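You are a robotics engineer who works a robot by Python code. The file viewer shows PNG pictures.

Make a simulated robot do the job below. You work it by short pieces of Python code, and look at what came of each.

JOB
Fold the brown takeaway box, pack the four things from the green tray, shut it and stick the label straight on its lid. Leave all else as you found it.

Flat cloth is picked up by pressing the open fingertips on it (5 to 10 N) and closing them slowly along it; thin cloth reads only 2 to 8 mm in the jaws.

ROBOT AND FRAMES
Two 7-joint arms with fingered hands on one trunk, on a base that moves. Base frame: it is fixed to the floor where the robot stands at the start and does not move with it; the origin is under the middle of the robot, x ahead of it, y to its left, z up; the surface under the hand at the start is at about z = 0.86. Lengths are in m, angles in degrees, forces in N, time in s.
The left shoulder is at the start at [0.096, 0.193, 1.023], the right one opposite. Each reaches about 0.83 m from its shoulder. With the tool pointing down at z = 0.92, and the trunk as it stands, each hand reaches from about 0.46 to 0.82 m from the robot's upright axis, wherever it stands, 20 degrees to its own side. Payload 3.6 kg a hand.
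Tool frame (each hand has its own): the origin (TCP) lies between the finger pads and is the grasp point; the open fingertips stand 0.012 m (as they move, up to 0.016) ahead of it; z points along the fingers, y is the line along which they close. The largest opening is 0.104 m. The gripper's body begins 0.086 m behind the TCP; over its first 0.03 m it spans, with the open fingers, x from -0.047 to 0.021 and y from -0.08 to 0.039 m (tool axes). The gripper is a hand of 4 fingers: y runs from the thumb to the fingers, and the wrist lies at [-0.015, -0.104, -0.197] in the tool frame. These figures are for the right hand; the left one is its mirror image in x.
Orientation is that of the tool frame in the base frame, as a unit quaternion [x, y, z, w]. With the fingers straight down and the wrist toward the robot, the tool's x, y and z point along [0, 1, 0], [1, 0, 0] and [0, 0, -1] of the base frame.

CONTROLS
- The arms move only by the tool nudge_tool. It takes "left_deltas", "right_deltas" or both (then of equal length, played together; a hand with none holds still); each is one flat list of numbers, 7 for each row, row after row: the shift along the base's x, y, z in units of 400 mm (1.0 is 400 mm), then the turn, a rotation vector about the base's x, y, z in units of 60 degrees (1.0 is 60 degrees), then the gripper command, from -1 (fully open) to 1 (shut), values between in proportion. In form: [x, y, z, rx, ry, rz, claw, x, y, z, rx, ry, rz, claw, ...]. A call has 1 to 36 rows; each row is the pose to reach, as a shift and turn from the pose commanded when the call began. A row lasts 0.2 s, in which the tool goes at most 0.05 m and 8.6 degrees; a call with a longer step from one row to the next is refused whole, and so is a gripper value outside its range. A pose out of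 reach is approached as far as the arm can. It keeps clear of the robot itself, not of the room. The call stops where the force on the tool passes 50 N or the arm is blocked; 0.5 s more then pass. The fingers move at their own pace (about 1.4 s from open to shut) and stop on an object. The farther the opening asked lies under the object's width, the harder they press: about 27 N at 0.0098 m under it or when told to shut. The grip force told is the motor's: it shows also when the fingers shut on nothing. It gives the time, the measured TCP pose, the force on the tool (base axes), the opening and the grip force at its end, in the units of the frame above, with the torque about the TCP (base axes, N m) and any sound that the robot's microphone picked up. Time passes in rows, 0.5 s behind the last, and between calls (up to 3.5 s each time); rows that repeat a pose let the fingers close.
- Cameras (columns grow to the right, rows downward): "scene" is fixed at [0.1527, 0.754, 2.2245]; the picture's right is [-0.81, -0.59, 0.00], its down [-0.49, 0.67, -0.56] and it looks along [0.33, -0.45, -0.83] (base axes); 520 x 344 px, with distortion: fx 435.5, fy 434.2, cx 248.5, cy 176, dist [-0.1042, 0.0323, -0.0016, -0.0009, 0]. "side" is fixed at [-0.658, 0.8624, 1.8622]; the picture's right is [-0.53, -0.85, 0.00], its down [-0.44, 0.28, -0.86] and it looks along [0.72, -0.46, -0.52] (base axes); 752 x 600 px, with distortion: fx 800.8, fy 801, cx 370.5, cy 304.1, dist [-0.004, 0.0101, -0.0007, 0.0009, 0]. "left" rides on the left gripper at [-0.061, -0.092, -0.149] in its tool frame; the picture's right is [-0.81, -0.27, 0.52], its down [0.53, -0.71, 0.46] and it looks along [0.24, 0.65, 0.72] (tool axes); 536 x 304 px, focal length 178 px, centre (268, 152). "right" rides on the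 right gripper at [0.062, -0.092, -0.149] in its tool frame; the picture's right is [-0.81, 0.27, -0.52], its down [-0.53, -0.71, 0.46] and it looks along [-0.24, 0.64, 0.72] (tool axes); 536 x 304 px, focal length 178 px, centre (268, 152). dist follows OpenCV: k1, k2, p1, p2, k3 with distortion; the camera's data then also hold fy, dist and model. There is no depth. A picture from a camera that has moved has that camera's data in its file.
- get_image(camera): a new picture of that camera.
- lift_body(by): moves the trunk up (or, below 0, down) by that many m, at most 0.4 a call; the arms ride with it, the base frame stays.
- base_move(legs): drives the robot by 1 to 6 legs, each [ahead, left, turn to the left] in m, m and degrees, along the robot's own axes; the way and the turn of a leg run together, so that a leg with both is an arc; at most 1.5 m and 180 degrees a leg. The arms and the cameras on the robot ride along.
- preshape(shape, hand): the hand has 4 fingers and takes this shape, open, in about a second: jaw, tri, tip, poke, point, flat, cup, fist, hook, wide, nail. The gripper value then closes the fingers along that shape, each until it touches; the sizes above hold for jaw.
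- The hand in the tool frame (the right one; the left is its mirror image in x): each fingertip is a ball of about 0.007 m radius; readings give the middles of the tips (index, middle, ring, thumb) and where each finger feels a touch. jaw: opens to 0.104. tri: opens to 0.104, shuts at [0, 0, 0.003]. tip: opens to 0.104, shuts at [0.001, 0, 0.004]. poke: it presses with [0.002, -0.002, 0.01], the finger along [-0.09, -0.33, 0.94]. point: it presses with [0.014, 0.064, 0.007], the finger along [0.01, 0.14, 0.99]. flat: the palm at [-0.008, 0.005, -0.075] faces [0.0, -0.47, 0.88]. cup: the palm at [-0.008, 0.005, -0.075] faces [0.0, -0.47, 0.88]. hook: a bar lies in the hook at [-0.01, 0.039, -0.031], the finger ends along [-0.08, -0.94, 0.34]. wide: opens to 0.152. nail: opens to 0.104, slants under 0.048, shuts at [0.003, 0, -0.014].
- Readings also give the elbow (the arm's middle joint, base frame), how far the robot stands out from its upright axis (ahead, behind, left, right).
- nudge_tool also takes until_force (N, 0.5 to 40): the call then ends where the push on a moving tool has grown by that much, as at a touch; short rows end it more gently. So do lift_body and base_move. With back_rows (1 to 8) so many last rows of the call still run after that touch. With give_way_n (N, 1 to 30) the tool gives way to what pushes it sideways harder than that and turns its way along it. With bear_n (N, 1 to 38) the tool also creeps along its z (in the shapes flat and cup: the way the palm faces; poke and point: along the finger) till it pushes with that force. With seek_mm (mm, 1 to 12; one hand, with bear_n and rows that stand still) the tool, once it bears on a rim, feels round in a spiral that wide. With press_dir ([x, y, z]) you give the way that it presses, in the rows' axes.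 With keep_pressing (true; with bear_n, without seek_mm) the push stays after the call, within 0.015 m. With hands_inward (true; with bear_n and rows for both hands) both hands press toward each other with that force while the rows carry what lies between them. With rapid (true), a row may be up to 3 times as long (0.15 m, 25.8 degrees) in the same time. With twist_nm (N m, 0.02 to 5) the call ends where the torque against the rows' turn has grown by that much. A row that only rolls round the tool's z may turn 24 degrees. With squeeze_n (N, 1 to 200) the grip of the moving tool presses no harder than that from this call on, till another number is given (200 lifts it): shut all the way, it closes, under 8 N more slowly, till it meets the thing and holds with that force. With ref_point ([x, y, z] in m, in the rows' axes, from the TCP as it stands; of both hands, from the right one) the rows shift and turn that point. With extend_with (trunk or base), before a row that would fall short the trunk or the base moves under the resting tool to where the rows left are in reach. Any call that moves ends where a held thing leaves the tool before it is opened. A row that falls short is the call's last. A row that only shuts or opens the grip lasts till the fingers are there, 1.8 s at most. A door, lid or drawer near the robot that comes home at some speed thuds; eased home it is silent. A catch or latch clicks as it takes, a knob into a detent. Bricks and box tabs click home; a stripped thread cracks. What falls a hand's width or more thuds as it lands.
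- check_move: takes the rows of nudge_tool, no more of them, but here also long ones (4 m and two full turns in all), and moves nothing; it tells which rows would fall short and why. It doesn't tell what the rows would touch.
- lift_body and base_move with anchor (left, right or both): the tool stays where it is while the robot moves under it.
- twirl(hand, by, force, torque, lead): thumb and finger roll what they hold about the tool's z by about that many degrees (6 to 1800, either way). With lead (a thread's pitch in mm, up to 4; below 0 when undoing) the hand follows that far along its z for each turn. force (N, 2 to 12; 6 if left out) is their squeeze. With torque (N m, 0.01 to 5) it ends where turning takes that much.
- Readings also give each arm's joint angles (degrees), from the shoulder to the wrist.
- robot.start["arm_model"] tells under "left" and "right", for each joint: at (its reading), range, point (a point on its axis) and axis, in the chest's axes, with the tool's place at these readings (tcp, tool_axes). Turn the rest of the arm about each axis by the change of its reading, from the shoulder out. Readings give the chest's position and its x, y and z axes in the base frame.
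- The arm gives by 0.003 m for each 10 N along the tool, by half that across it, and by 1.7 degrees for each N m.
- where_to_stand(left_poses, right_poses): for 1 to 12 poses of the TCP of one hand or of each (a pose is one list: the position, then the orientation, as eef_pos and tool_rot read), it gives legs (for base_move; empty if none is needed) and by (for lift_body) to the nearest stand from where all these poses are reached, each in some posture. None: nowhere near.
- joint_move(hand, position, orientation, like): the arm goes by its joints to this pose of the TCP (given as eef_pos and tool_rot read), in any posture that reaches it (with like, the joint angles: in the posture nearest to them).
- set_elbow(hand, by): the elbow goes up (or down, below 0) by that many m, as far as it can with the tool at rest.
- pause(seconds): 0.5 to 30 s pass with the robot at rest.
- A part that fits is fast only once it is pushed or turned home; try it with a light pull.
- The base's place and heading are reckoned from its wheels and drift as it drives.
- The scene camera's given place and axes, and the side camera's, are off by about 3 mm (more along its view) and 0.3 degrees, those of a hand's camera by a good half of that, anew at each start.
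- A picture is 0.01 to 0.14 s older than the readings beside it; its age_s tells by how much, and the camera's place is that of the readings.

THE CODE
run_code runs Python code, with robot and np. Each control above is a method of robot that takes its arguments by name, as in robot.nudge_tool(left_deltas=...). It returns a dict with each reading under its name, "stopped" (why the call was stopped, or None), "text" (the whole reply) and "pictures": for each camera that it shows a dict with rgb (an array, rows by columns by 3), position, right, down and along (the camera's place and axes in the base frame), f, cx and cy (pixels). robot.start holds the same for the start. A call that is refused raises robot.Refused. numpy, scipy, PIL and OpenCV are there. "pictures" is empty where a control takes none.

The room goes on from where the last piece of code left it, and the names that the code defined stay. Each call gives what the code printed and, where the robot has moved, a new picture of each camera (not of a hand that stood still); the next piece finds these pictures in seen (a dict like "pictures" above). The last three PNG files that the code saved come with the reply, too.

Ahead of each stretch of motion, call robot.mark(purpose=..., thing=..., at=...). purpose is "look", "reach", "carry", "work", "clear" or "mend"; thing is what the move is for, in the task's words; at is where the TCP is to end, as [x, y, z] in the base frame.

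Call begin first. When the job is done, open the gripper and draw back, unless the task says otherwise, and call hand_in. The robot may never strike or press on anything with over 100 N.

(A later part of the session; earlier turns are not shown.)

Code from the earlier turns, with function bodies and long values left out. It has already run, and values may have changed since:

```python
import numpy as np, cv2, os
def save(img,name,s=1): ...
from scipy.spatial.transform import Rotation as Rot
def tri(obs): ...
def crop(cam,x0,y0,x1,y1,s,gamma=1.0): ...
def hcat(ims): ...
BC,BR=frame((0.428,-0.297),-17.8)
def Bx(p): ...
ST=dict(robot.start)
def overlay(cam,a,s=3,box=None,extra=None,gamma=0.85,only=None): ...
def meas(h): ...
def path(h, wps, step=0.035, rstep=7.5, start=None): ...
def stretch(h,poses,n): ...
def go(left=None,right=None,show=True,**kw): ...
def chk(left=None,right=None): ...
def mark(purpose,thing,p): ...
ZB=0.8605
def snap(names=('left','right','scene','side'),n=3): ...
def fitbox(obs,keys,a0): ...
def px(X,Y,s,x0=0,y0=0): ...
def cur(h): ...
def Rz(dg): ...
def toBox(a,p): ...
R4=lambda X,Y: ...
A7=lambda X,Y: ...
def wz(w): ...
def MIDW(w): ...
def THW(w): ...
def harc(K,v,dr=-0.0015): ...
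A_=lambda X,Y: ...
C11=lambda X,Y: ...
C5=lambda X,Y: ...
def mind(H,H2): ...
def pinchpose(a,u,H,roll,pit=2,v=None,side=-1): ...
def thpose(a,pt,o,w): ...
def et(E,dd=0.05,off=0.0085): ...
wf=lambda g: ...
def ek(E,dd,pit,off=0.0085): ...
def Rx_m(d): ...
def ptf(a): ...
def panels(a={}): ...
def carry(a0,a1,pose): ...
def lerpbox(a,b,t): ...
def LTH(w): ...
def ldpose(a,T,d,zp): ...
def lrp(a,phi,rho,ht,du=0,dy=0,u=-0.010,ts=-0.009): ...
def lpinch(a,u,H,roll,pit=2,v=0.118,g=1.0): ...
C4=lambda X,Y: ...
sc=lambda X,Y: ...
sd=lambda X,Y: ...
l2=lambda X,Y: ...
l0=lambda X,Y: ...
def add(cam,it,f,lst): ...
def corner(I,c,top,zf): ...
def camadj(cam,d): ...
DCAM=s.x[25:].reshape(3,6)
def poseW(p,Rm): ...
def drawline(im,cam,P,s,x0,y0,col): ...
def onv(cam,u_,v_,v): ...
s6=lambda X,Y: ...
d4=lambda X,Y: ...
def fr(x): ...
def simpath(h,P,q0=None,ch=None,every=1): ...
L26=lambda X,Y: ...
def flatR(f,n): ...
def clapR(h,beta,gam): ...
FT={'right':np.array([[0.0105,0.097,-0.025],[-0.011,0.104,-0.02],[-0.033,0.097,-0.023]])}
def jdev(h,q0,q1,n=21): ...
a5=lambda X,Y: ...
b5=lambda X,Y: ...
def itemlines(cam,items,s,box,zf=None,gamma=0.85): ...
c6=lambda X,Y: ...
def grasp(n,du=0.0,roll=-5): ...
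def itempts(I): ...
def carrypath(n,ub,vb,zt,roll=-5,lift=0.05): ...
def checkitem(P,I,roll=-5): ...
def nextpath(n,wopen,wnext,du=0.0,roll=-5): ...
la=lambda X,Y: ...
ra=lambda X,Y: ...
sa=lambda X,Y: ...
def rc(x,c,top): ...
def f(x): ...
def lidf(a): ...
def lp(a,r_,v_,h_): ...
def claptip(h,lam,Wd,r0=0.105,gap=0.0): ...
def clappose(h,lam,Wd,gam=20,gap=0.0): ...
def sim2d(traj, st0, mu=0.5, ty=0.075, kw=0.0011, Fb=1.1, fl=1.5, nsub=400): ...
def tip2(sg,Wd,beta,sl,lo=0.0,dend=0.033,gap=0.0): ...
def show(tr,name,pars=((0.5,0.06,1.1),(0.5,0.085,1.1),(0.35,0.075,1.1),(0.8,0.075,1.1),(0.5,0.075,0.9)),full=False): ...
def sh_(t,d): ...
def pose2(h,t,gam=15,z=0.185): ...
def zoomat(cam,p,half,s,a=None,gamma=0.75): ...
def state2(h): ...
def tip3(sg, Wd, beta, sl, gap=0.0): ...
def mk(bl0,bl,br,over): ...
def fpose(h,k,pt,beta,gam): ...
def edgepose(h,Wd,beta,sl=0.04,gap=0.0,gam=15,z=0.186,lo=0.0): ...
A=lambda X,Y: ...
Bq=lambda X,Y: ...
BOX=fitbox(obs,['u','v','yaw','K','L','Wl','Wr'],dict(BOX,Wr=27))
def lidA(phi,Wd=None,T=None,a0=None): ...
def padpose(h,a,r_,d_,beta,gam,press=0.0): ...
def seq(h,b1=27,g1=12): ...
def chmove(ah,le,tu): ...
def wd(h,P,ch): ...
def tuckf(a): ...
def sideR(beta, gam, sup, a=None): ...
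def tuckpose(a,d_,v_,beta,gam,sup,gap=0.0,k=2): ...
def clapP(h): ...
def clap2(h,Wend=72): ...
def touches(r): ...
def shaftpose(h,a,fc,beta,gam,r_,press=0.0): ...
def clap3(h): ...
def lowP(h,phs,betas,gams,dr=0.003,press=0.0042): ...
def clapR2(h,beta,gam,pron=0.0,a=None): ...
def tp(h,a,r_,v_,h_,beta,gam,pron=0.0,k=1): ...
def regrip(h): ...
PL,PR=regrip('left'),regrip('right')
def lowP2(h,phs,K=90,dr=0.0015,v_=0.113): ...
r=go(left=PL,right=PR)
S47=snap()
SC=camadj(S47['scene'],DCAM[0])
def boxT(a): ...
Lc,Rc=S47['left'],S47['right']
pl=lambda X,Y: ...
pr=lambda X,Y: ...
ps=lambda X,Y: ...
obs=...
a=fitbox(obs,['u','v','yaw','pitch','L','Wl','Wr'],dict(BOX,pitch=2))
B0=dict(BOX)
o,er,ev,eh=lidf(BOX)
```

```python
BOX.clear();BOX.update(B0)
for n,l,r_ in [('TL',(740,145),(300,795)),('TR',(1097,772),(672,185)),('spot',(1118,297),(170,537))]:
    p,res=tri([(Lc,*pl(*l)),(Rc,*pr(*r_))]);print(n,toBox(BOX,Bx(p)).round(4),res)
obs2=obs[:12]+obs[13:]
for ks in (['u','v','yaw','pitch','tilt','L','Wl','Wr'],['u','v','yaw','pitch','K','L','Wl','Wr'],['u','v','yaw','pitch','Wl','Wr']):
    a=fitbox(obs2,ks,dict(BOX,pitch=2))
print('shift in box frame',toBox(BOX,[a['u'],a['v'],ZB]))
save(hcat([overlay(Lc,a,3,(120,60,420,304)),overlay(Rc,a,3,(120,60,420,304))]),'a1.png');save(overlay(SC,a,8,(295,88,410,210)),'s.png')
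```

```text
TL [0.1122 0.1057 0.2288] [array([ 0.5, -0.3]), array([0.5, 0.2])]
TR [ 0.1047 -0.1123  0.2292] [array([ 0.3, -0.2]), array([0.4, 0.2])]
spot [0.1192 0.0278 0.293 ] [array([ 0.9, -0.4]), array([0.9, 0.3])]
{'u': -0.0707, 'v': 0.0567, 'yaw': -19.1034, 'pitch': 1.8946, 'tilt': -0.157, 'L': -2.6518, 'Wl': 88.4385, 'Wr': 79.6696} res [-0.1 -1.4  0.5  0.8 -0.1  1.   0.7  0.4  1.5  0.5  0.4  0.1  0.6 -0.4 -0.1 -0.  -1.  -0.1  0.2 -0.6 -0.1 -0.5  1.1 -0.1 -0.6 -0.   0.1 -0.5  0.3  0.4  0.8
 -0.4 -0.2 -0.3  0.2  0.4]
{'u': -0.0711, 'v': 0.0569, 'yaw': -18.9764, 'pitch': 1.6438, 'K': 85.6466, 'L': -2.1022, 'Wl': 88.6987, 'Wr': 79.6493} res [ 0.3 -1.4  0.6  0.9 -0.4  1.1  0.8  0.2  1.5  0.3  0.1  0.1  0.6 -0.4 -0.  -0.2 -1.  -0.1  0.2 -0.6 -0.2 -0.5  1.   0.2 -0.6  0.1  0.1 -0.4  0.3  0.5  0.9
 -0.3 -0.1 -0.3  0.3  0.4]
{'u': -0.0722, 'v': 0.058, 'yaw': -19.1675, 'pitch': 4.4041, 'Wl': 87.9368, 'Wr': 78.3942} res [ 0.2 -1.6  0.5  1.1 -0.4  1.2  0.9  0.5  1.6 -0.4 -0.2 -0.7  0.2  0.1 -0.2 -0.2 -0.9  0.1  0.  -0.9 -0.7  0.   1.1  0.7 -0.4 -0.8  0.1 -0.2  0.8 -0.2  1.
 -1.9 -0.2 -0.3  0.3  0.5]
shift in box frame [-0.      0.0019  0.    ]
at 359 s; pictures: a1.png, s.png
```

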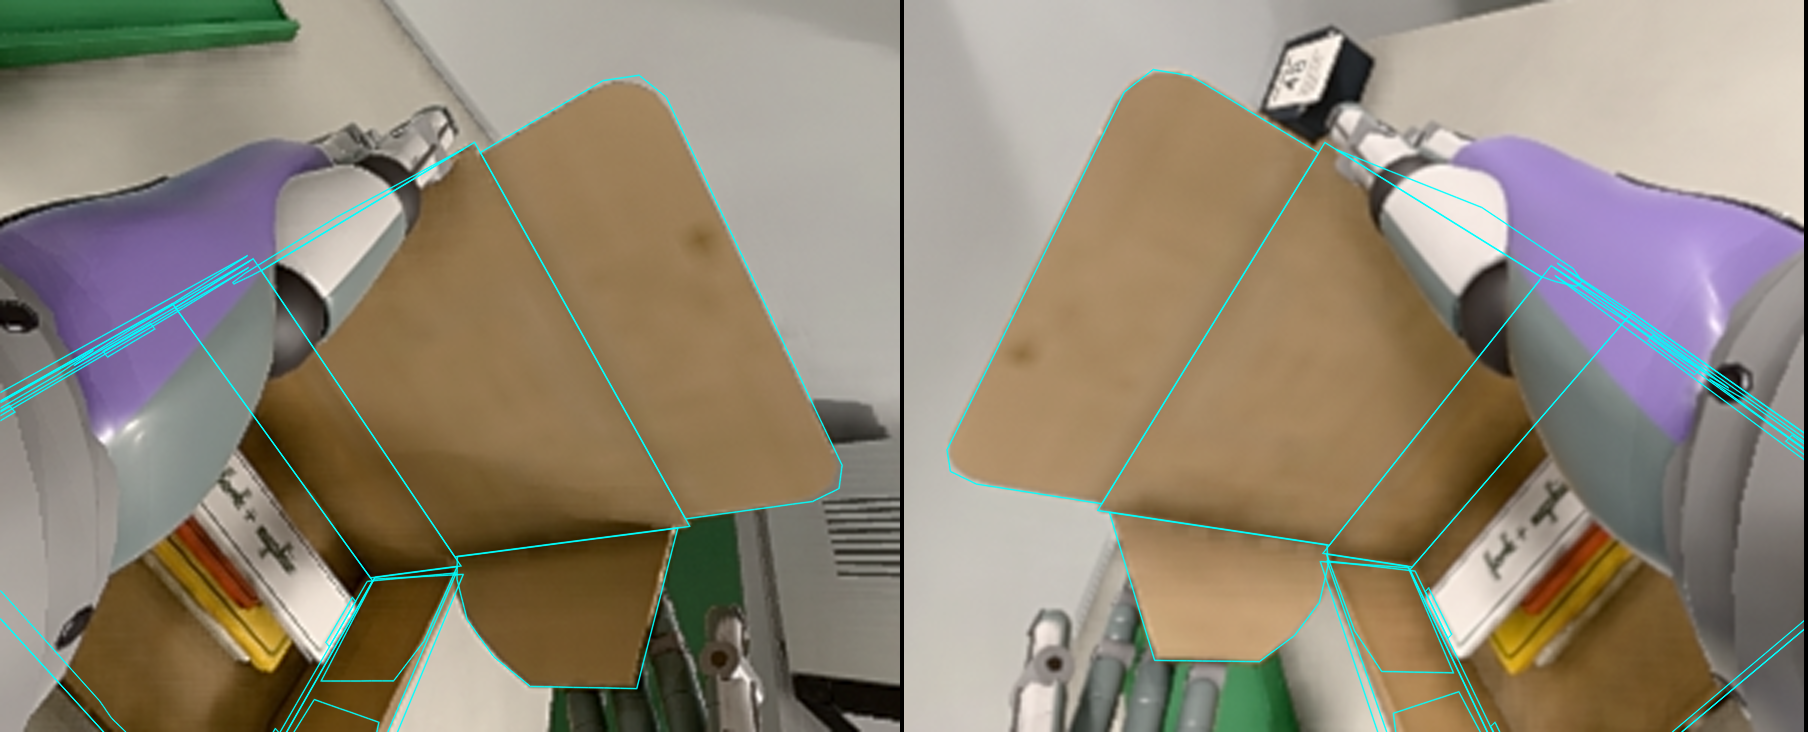

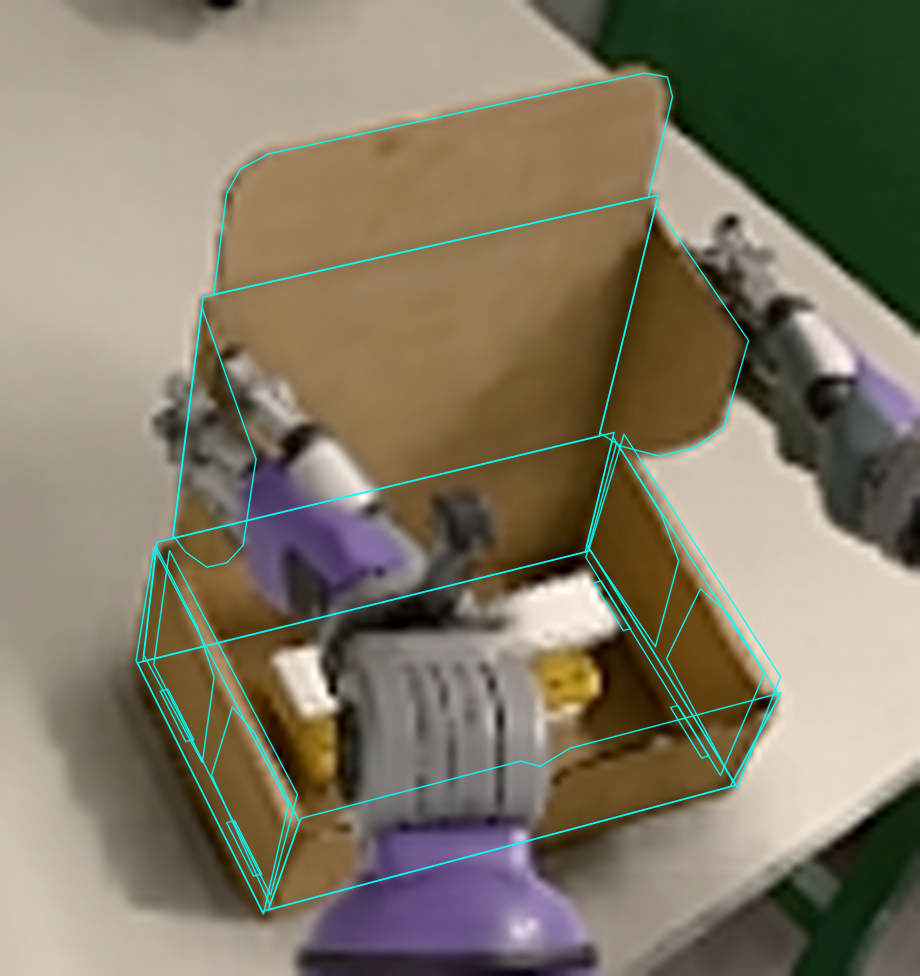

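```python
a=fitbox(obs2,['u','v','yaw','pitch','L','Wl','Wr'],dict(BOX,pitch=2));BOX.update(a)
phi0=180-BOX['K']-BOX['L']+BOX['pitch'];print(phi0)
o,er,ev,eh=lidf(BOX)
def lidtips():
    o,er,ev,eh=lidf(BOX)
    for h in ('left','right'):
        p,Rm=meas(h);print(h,np.array([[(p+Rm@np.array(x)-o)@e for e in (er,ev,eh)] for x in ST[h+'_fingertips']]).round(4).tolist())
lidtips()
PL=path('left',[tp('left',BOX,0.096,0.124,-0.008,-8,29),tp('left',BOX,0.096,0.111,-0.007,-8,30)],step=0.005,rstep=3)
PR=path('right',[tp('right',BOX,0.096,0.122,-0.007,-8,29),tp('right',BOX,0.096,0.111,-0.007,-8,30)],step=0.005,rstep=3)
print(len(PL),len(PR))
n=max(len(PL),len(PR));PL=stretch('left',PL,n);PR=stretch('right',PR,n)
c=chk(PL,PR)
if 'every row' in c['text']:
    mark('work','lid of the takeaway box',PR[-1][0])
    r=go(left=PL,right=PR);touches(r);lidtips()
    for h in ('left','right'): print(h,'F box',(np.array(r[h+'_wrist_force'])@BR@Rz(BOX['yaw'])).round(1))
    S48=snap();a=dict(BOX,Wl=98,Wr=98)
    save(hcat([overlay(S48['left'],a,3,(120,60,420,304)),overlay(S48['right'],a,3,(120,60,420,304))]),'a1.png');save(overlay(camadj(S48['scene'],DCAM[0]),a,8,(295,88,410,210)),'s.png')
```

```text
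{'u': -0.0709, 'v': 0.0569, 'yaw': -18.9869, 'pitch': 1.884, 'L': -2.6536, 'Wl': 88.9408, 'Wr': 79.8922} res [ 0.3 -1.4  0.6  0.9 -0.4  1.1  0.8  0.2  1.5  0.5  0.2  0.3  0.6 -0.4 -0.1 -0.1 -1.1 -0.2  0.2 -0.6 -0.2 -0.6  0.9  0.1 -0.6 -0.   0.1 -0.5  0.3  0.4  0.9
 -0.5 -0.1 -0.3  0.3  0.4]
98.23756927271172
left [[0.1205, 0.1247, -0.0228], [0.0948, 0.1254, -0.0178], [0.0771, 0.1186, -0.0316], [0.1611, 0.1206, -0.0576]]
right [[0.1189, -0.124, -0.01], [0.0942, -0.1252, -0.007], [0.0759, -0.1222, -0.0229], [0.1598, -0.1206, -0.0462]]
5 5
every row is in reach
left fingertips at the last pose, as now bent (base frame): [[0.518, -0.189, 1.063], [0.517, -0.188, 1.037], [0.499, -0.182, 1.024], [0.496, -0.176, 1.111]]
right fingertips at the last pose, as now bent (base frame): [[0.386, -0.367, 1.062], [0.384, -0.366, 1.036], [0.37, -0.352, 1.023], [0.368, -0.349, 1.109]]
t 360.2 stopped: None
  left B [-0.0271  0.0808  1.0881] y [ 0.84  0.33 -0.43] z [ 0.24 -0.94 -0.24] F_B [1.7 4.  0.3] w 0.0 gf 0.1 q [24.2, 12.4, -15.9, 116.2, 21.6, -63.5, 101.5]
  right B [-0.0517  0.01    1.0883] y [ 0.46 -0.77 -0.43] z [ 0.77  0.59 -0.24] F_B [-1.2 -3.7 -0.8] w 0.0 gf 0.0 q [22.3, 11.4, -24.6, 121.5, -1.3, -67.8, 122.0]
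  > left_touch: [[-0.012, 0.0937, -0.0207], [0.0108, 0.1043, -0.0162], [0.033, 0.0958, -0.0213], -]
  > right_touch: [[0.0122, 0.0936, -0.0216], [-0.0108, 0.1047, -0.0161], [-0.0328, 0.0969, -0.0212], -]
  > left joints allow a turn about the tool's z of: [360.0, -110.0]
  > right joints allow a turn about the tool's z of: [100.0, -340.0]
left 0 f 0.0729 n -0.0624 r,v,h [ 0.1213  0.1089 -0.0089] box [0.093  0.1089 0.2025]
left 1 f 0.0844 n -0.0634 r,v,h [ 0.0959  0.1099 -0.0067] box [0.0915 0.1099 0.177 ]
left 2 f 0.0745 n -0.0639 r,v,h [ 0.0789  0.1077 -0.0239] box [0.0721 0.1077 0.1627]
left deflection n [-0.8 -2.5 -1.4] x [-0.2  0.5 -0.4]
right 0 f 0.0724 n -0.0631 r,v,h [ 0.1216 -0.1109 -0.0097] box [ 0.0922 -0.1109  0.2029]
right 1 f 0.0848 n -0.0635 r,v,h [ 0.0957 -0.1114 -0.0067] box [ 0.0915 -0.1114  0.1768]
right 2 f 0.0755 n -0.0643 r,v,h [ 0.0786 -0.1095 -0.0233] box [ 0.0726 -0.1095  0.1623]
right deflection n [-1.1 -3.3 -2.4] x [-0.2 -0.3  0.3]
left [[0.1212, 0.1146, -0.0104], [0.0955, 0.1159, -0.0073], [0.0784, 0.1124, -0.0238], [0.1646, 0.1107, -0.0413]]
right [[0.1205, -0.1163, -0.0101], [0.0953, -0.118, -0.0069], [0.0783, -0.1146, -0.0246], [0.164, -0.1106, -0.0416]]
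left F box [0.3 4.3 0.3]
right F box [ 0.1 -3.9 -0.8]
at 361 s; pictures: scene, right, left, side, a1.png, s.png
```

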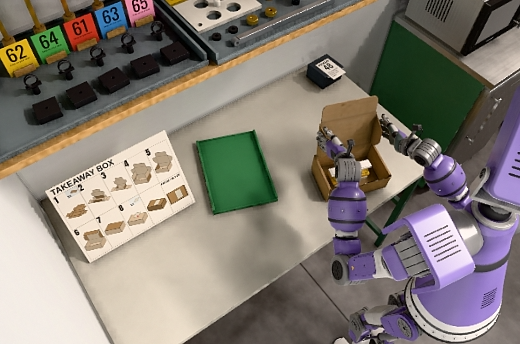

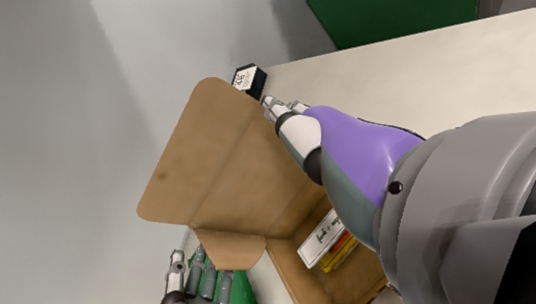

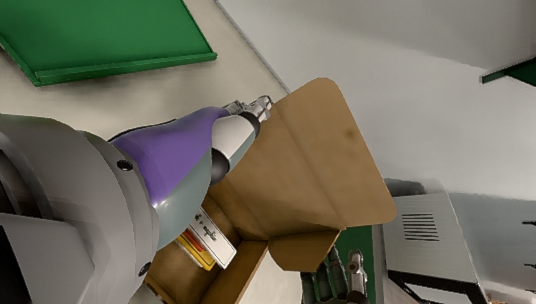

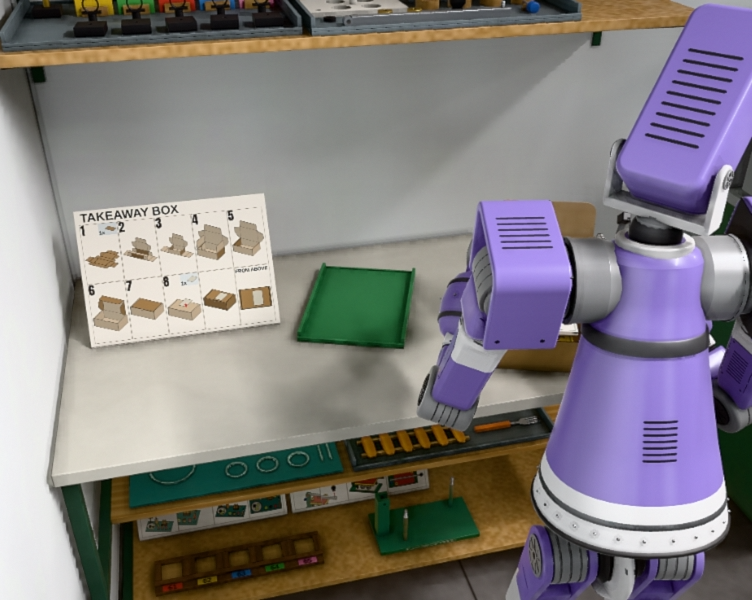

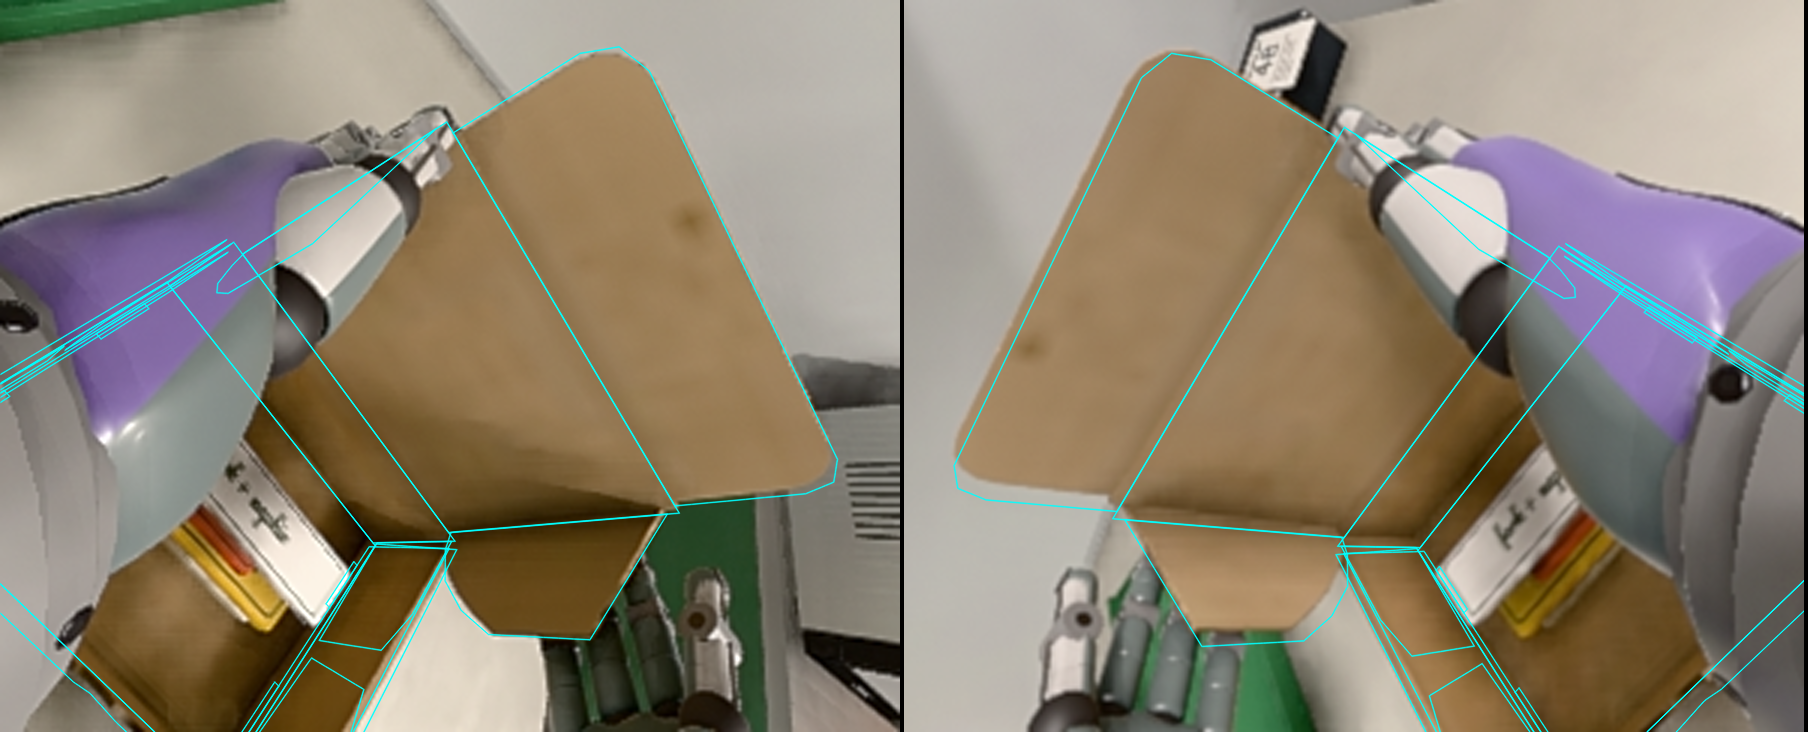

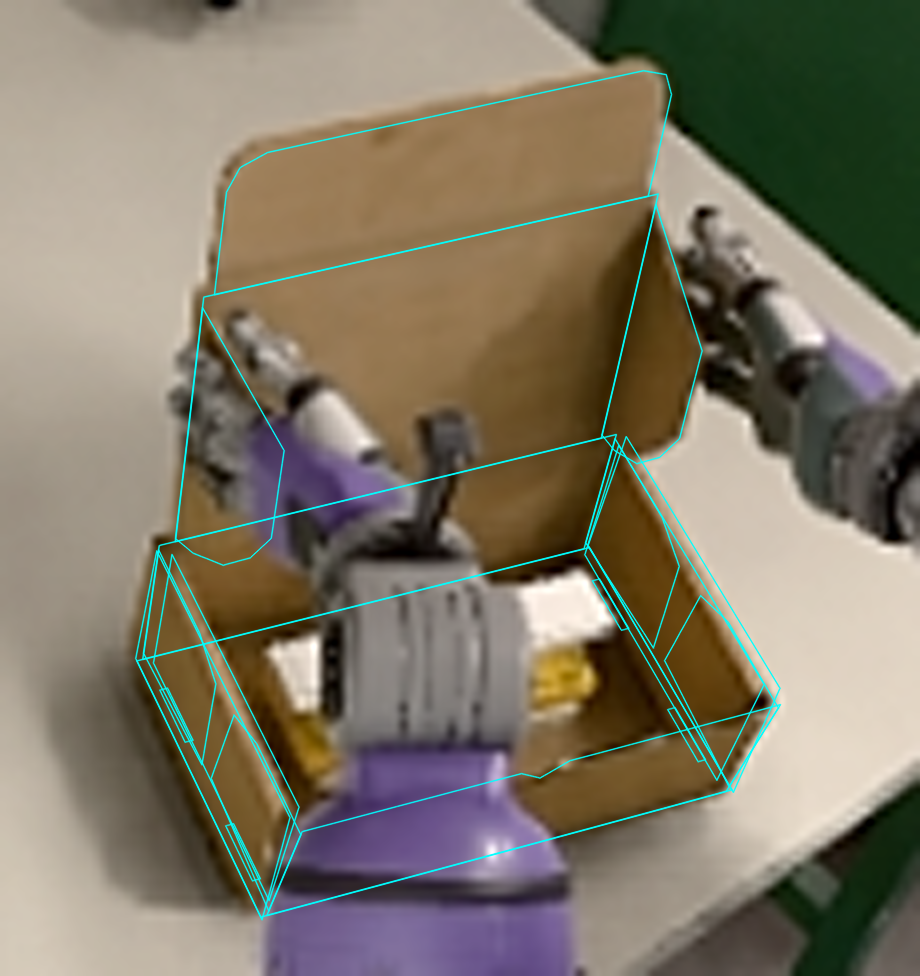

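```python
BOX.update(pitch=2.8,Wl=99,Wr=99)
ph_s=180-BOX['K']-BOX['L']+BOX['pitch'];print(ph_s)
H0={}
o,er,ev,eh=lidf(BOX)
for h in ('left','right'):
    p,Rm=cur(h);q=p+Rm@FT[h][1]-o;H0[h]=(q@er,abs(q@ev),q@eh);print(h,np.round(H0[h],4))
def st(pitch,K,L): return dict(BOX,pitch=pitch,K=K,L=L)
def hold(h,a,dv,dr,beta,gam=None):
    ph=180-a['K']-a['L']+a['pitch'];r_,v_,h_=H0[h]
    return tp(h,a,r_-dr,v_-dv,h_,beta,30-(ph_s-ph) if gam is None else gam)
seqs=[(st(2.8,86.3,-2.65),0.003,0,-6),(st(2.4,86.3,-2.4),0.005,0,-4),(st(0,86.3,0),0.0055,0.001,-4),(st(0,88.5,1.5),0.0055,0.0015,-4),(st(0,90,4),0.0055,0.002,-4),(st(0,90,8),0.0055,0.002,-4),(st(0,90,12),0.0055,0.002,-4),(st(0,90,16),0.0055,0.002,-4)]
PL=[hold('left',*s) for s in seqs];PR=[hold('right',*s) for s in seqs]
c=chk(PL,PR)
if 'every row' in c['text']:
    mark('work','lid of the takeaway box',PR[-1][0])
    r=go(left=PL,right=PR);BOX.update(seqs[-1][0]);touches(r);lidtips()
    for h in ('left','right'): print(h,'F box',(np.array(r[h+'_wrist_force'])@BR@Rz(BOX['yaw'])).round(1))
    S49=snap();a=dict(BOX)
    save(hcat([overlay(S49['left'],a,3,(120,40,420,304)),overlay(S49['right'],a,3,(120,40,420,304))]),'a1.png');save(overlay(camadj(S49['scene'],DCAM[0]),a,8,(295,88,420,215)),'s.png')
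```

```text
99.15356169399737
left [ 0.0958  0.111  -0.0098]
right [ 0.0958  0.111  -0.0098]
every row is in reach
left fingertips at the last pose, as now bent (base frame): [[0.465, -0.157, 1.053], [0.473, -0.162, 1.029], [0.464, -0.156, 1.008], [0.429, -0.133, 1.086]]
right fingertips at the last pose, as now bent (base frame): [[0.341, -0.325, 1.052], [0.347, -0.332, 1.028], [0.34, -0.322, 1.008], [0.309, -0.297, 1.084]]
t 363.4 stopped: None
  left B [-0.0962  0.0995  1.0487] y [ 0.97  0.24 -0.07] z [ 0.24 -0.97 -0.05] F_B [2.4 3.1 0.6] w 0.0961 gf 0.0 q [2.1, 18.7, -17.5, 116.8, 24.8, -18.6, 83.3]
  right B [-0.1148  0.0358  1.0463] y [ 0.62 -0.78 -0.07] z [ 0.78  0.62 -0.04] F_B [-1.9 -3.6  1.6] w 0.0962 gf 0.1 q [-2.2, 9.4, -23.5, 119.4, -28.6, -23.6, 123.3]
  > left_touch: [[-0.0121, 0.0925, -0.0146], [0.0101, 0.1033, -0.0126], -, -]
  > right_touch: [[0.0113, 0.0918, -0.0159], [-0.0097, 0.1048, -0.0128], -, -]
  > left joints allow a turn about the tool's z of: [360.0, -140.0]
  > right joints allow a turn about the tool's z of: [140.0, -20.0]
left 0 f 0.0747 n -0.0564 r,v,h [ 0.1206  0.0945 -0.011 ] box [0.0327 0.0945 0.1944]
left 1 f 0.0852 n -0.0598 r,v,h [ 0.0963  0.0987 -0.0094] box [0.0409 0.0987 0.1714]
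left deflection n [5.  1.4 2.6] x [ 0.9  0.5 -0.8]
right 0 f 0.0735 n -0.0573 r,v,h [ 0.1172 -0.0973 -0.01  ] box [ 0.0346 -0.0973  0.1914]
right 1 f 0.0864 n -0.0607 r,v,h [ 0.0931 -0.1017 -0.0056] box [ 0.0454 -0.1017  0.1694]
right deflection n [ 4.3  1.3 -1.5] x [-0.2 -1.   0.7]
left [[0.1204, 0.1003, -0.0146], [0.0961, 0.1043, -0.0115], [0.0794, 0.1025, -0.0287], [0.1644, 0.1025, -0.0459]]
right [[0.1179, -0.103, -0.0119], [0.0923, -0.1064, -0.0087], [0.0754, -0.1088, -0.0243], [0.1605, -0.1032, -0.0436]]
left F box [1.2 3.7 0.6]
right F box [-0.6 -4.   1.6]
at 363 s; pictures: scene, right, left, side, a1.png, s.png
```

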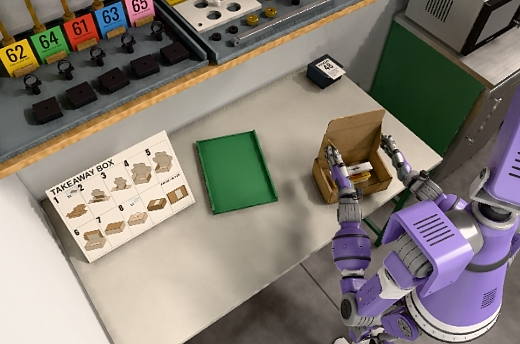

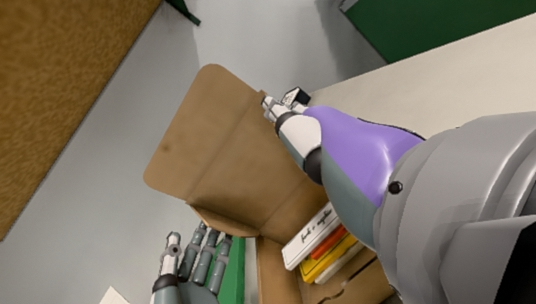

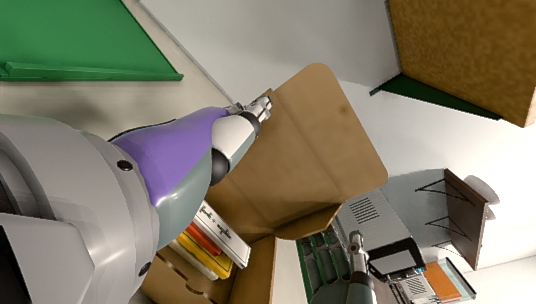

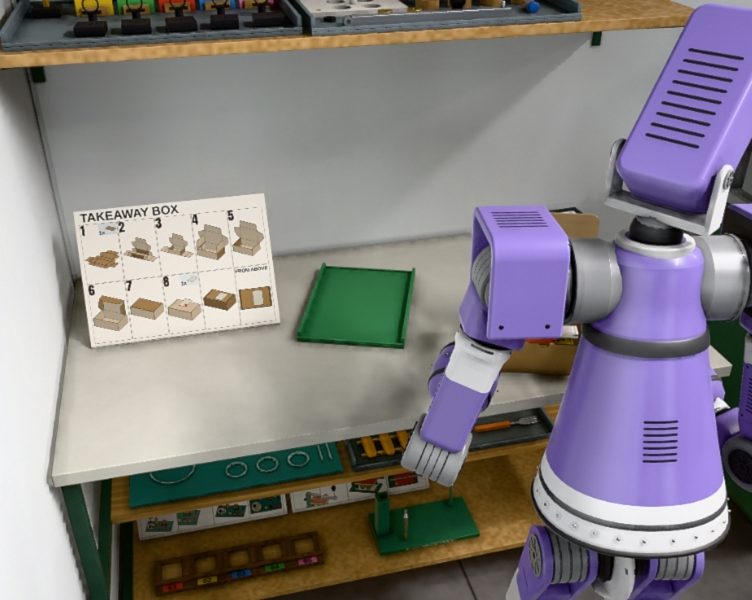

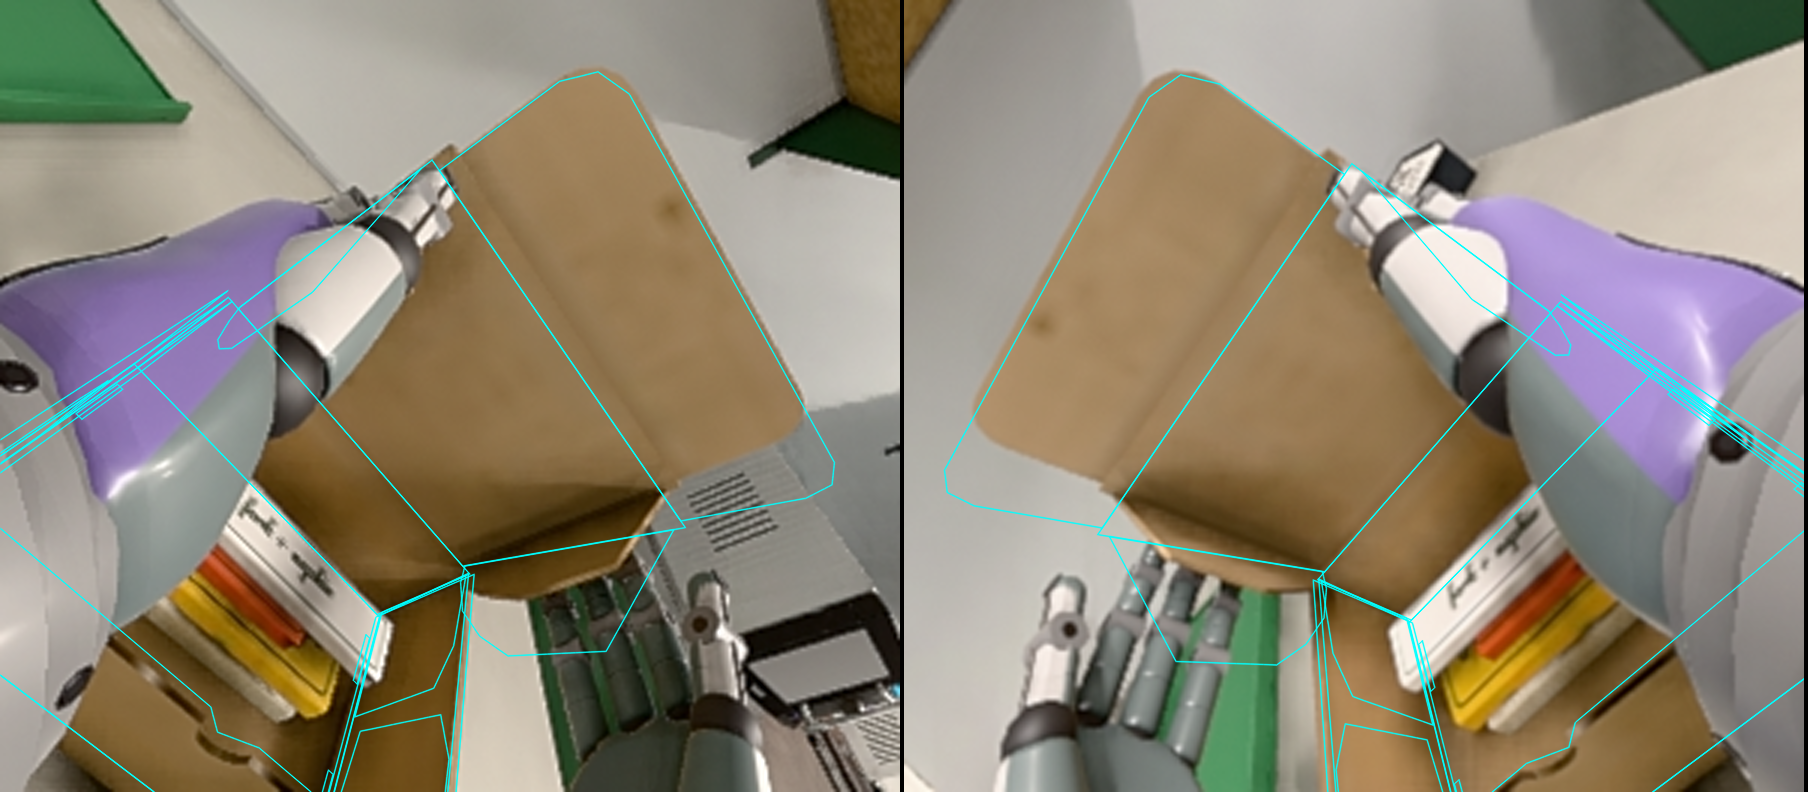

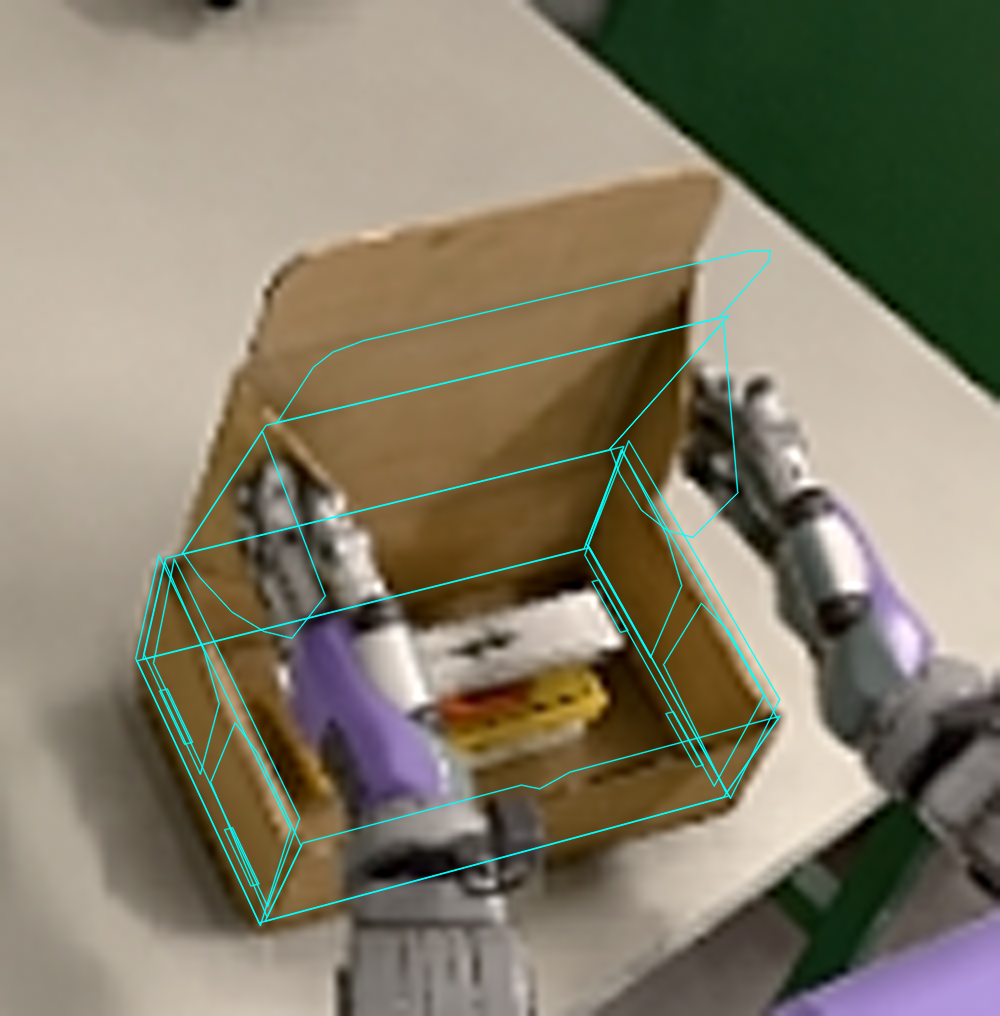

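```python
save(crop(S49['left'],130,55,410,304,5,0.7),'l.png');save(crop(S49['right'],125,55,405,304,5,0.7),'r.png')
SC=camadj(S49['scene'],DCAM[0]);save(crop(SC,295,95,415,215,9,0.7),'s.png')
```

```text
at 363 s; pictures: l.png, r.png, s.png
```

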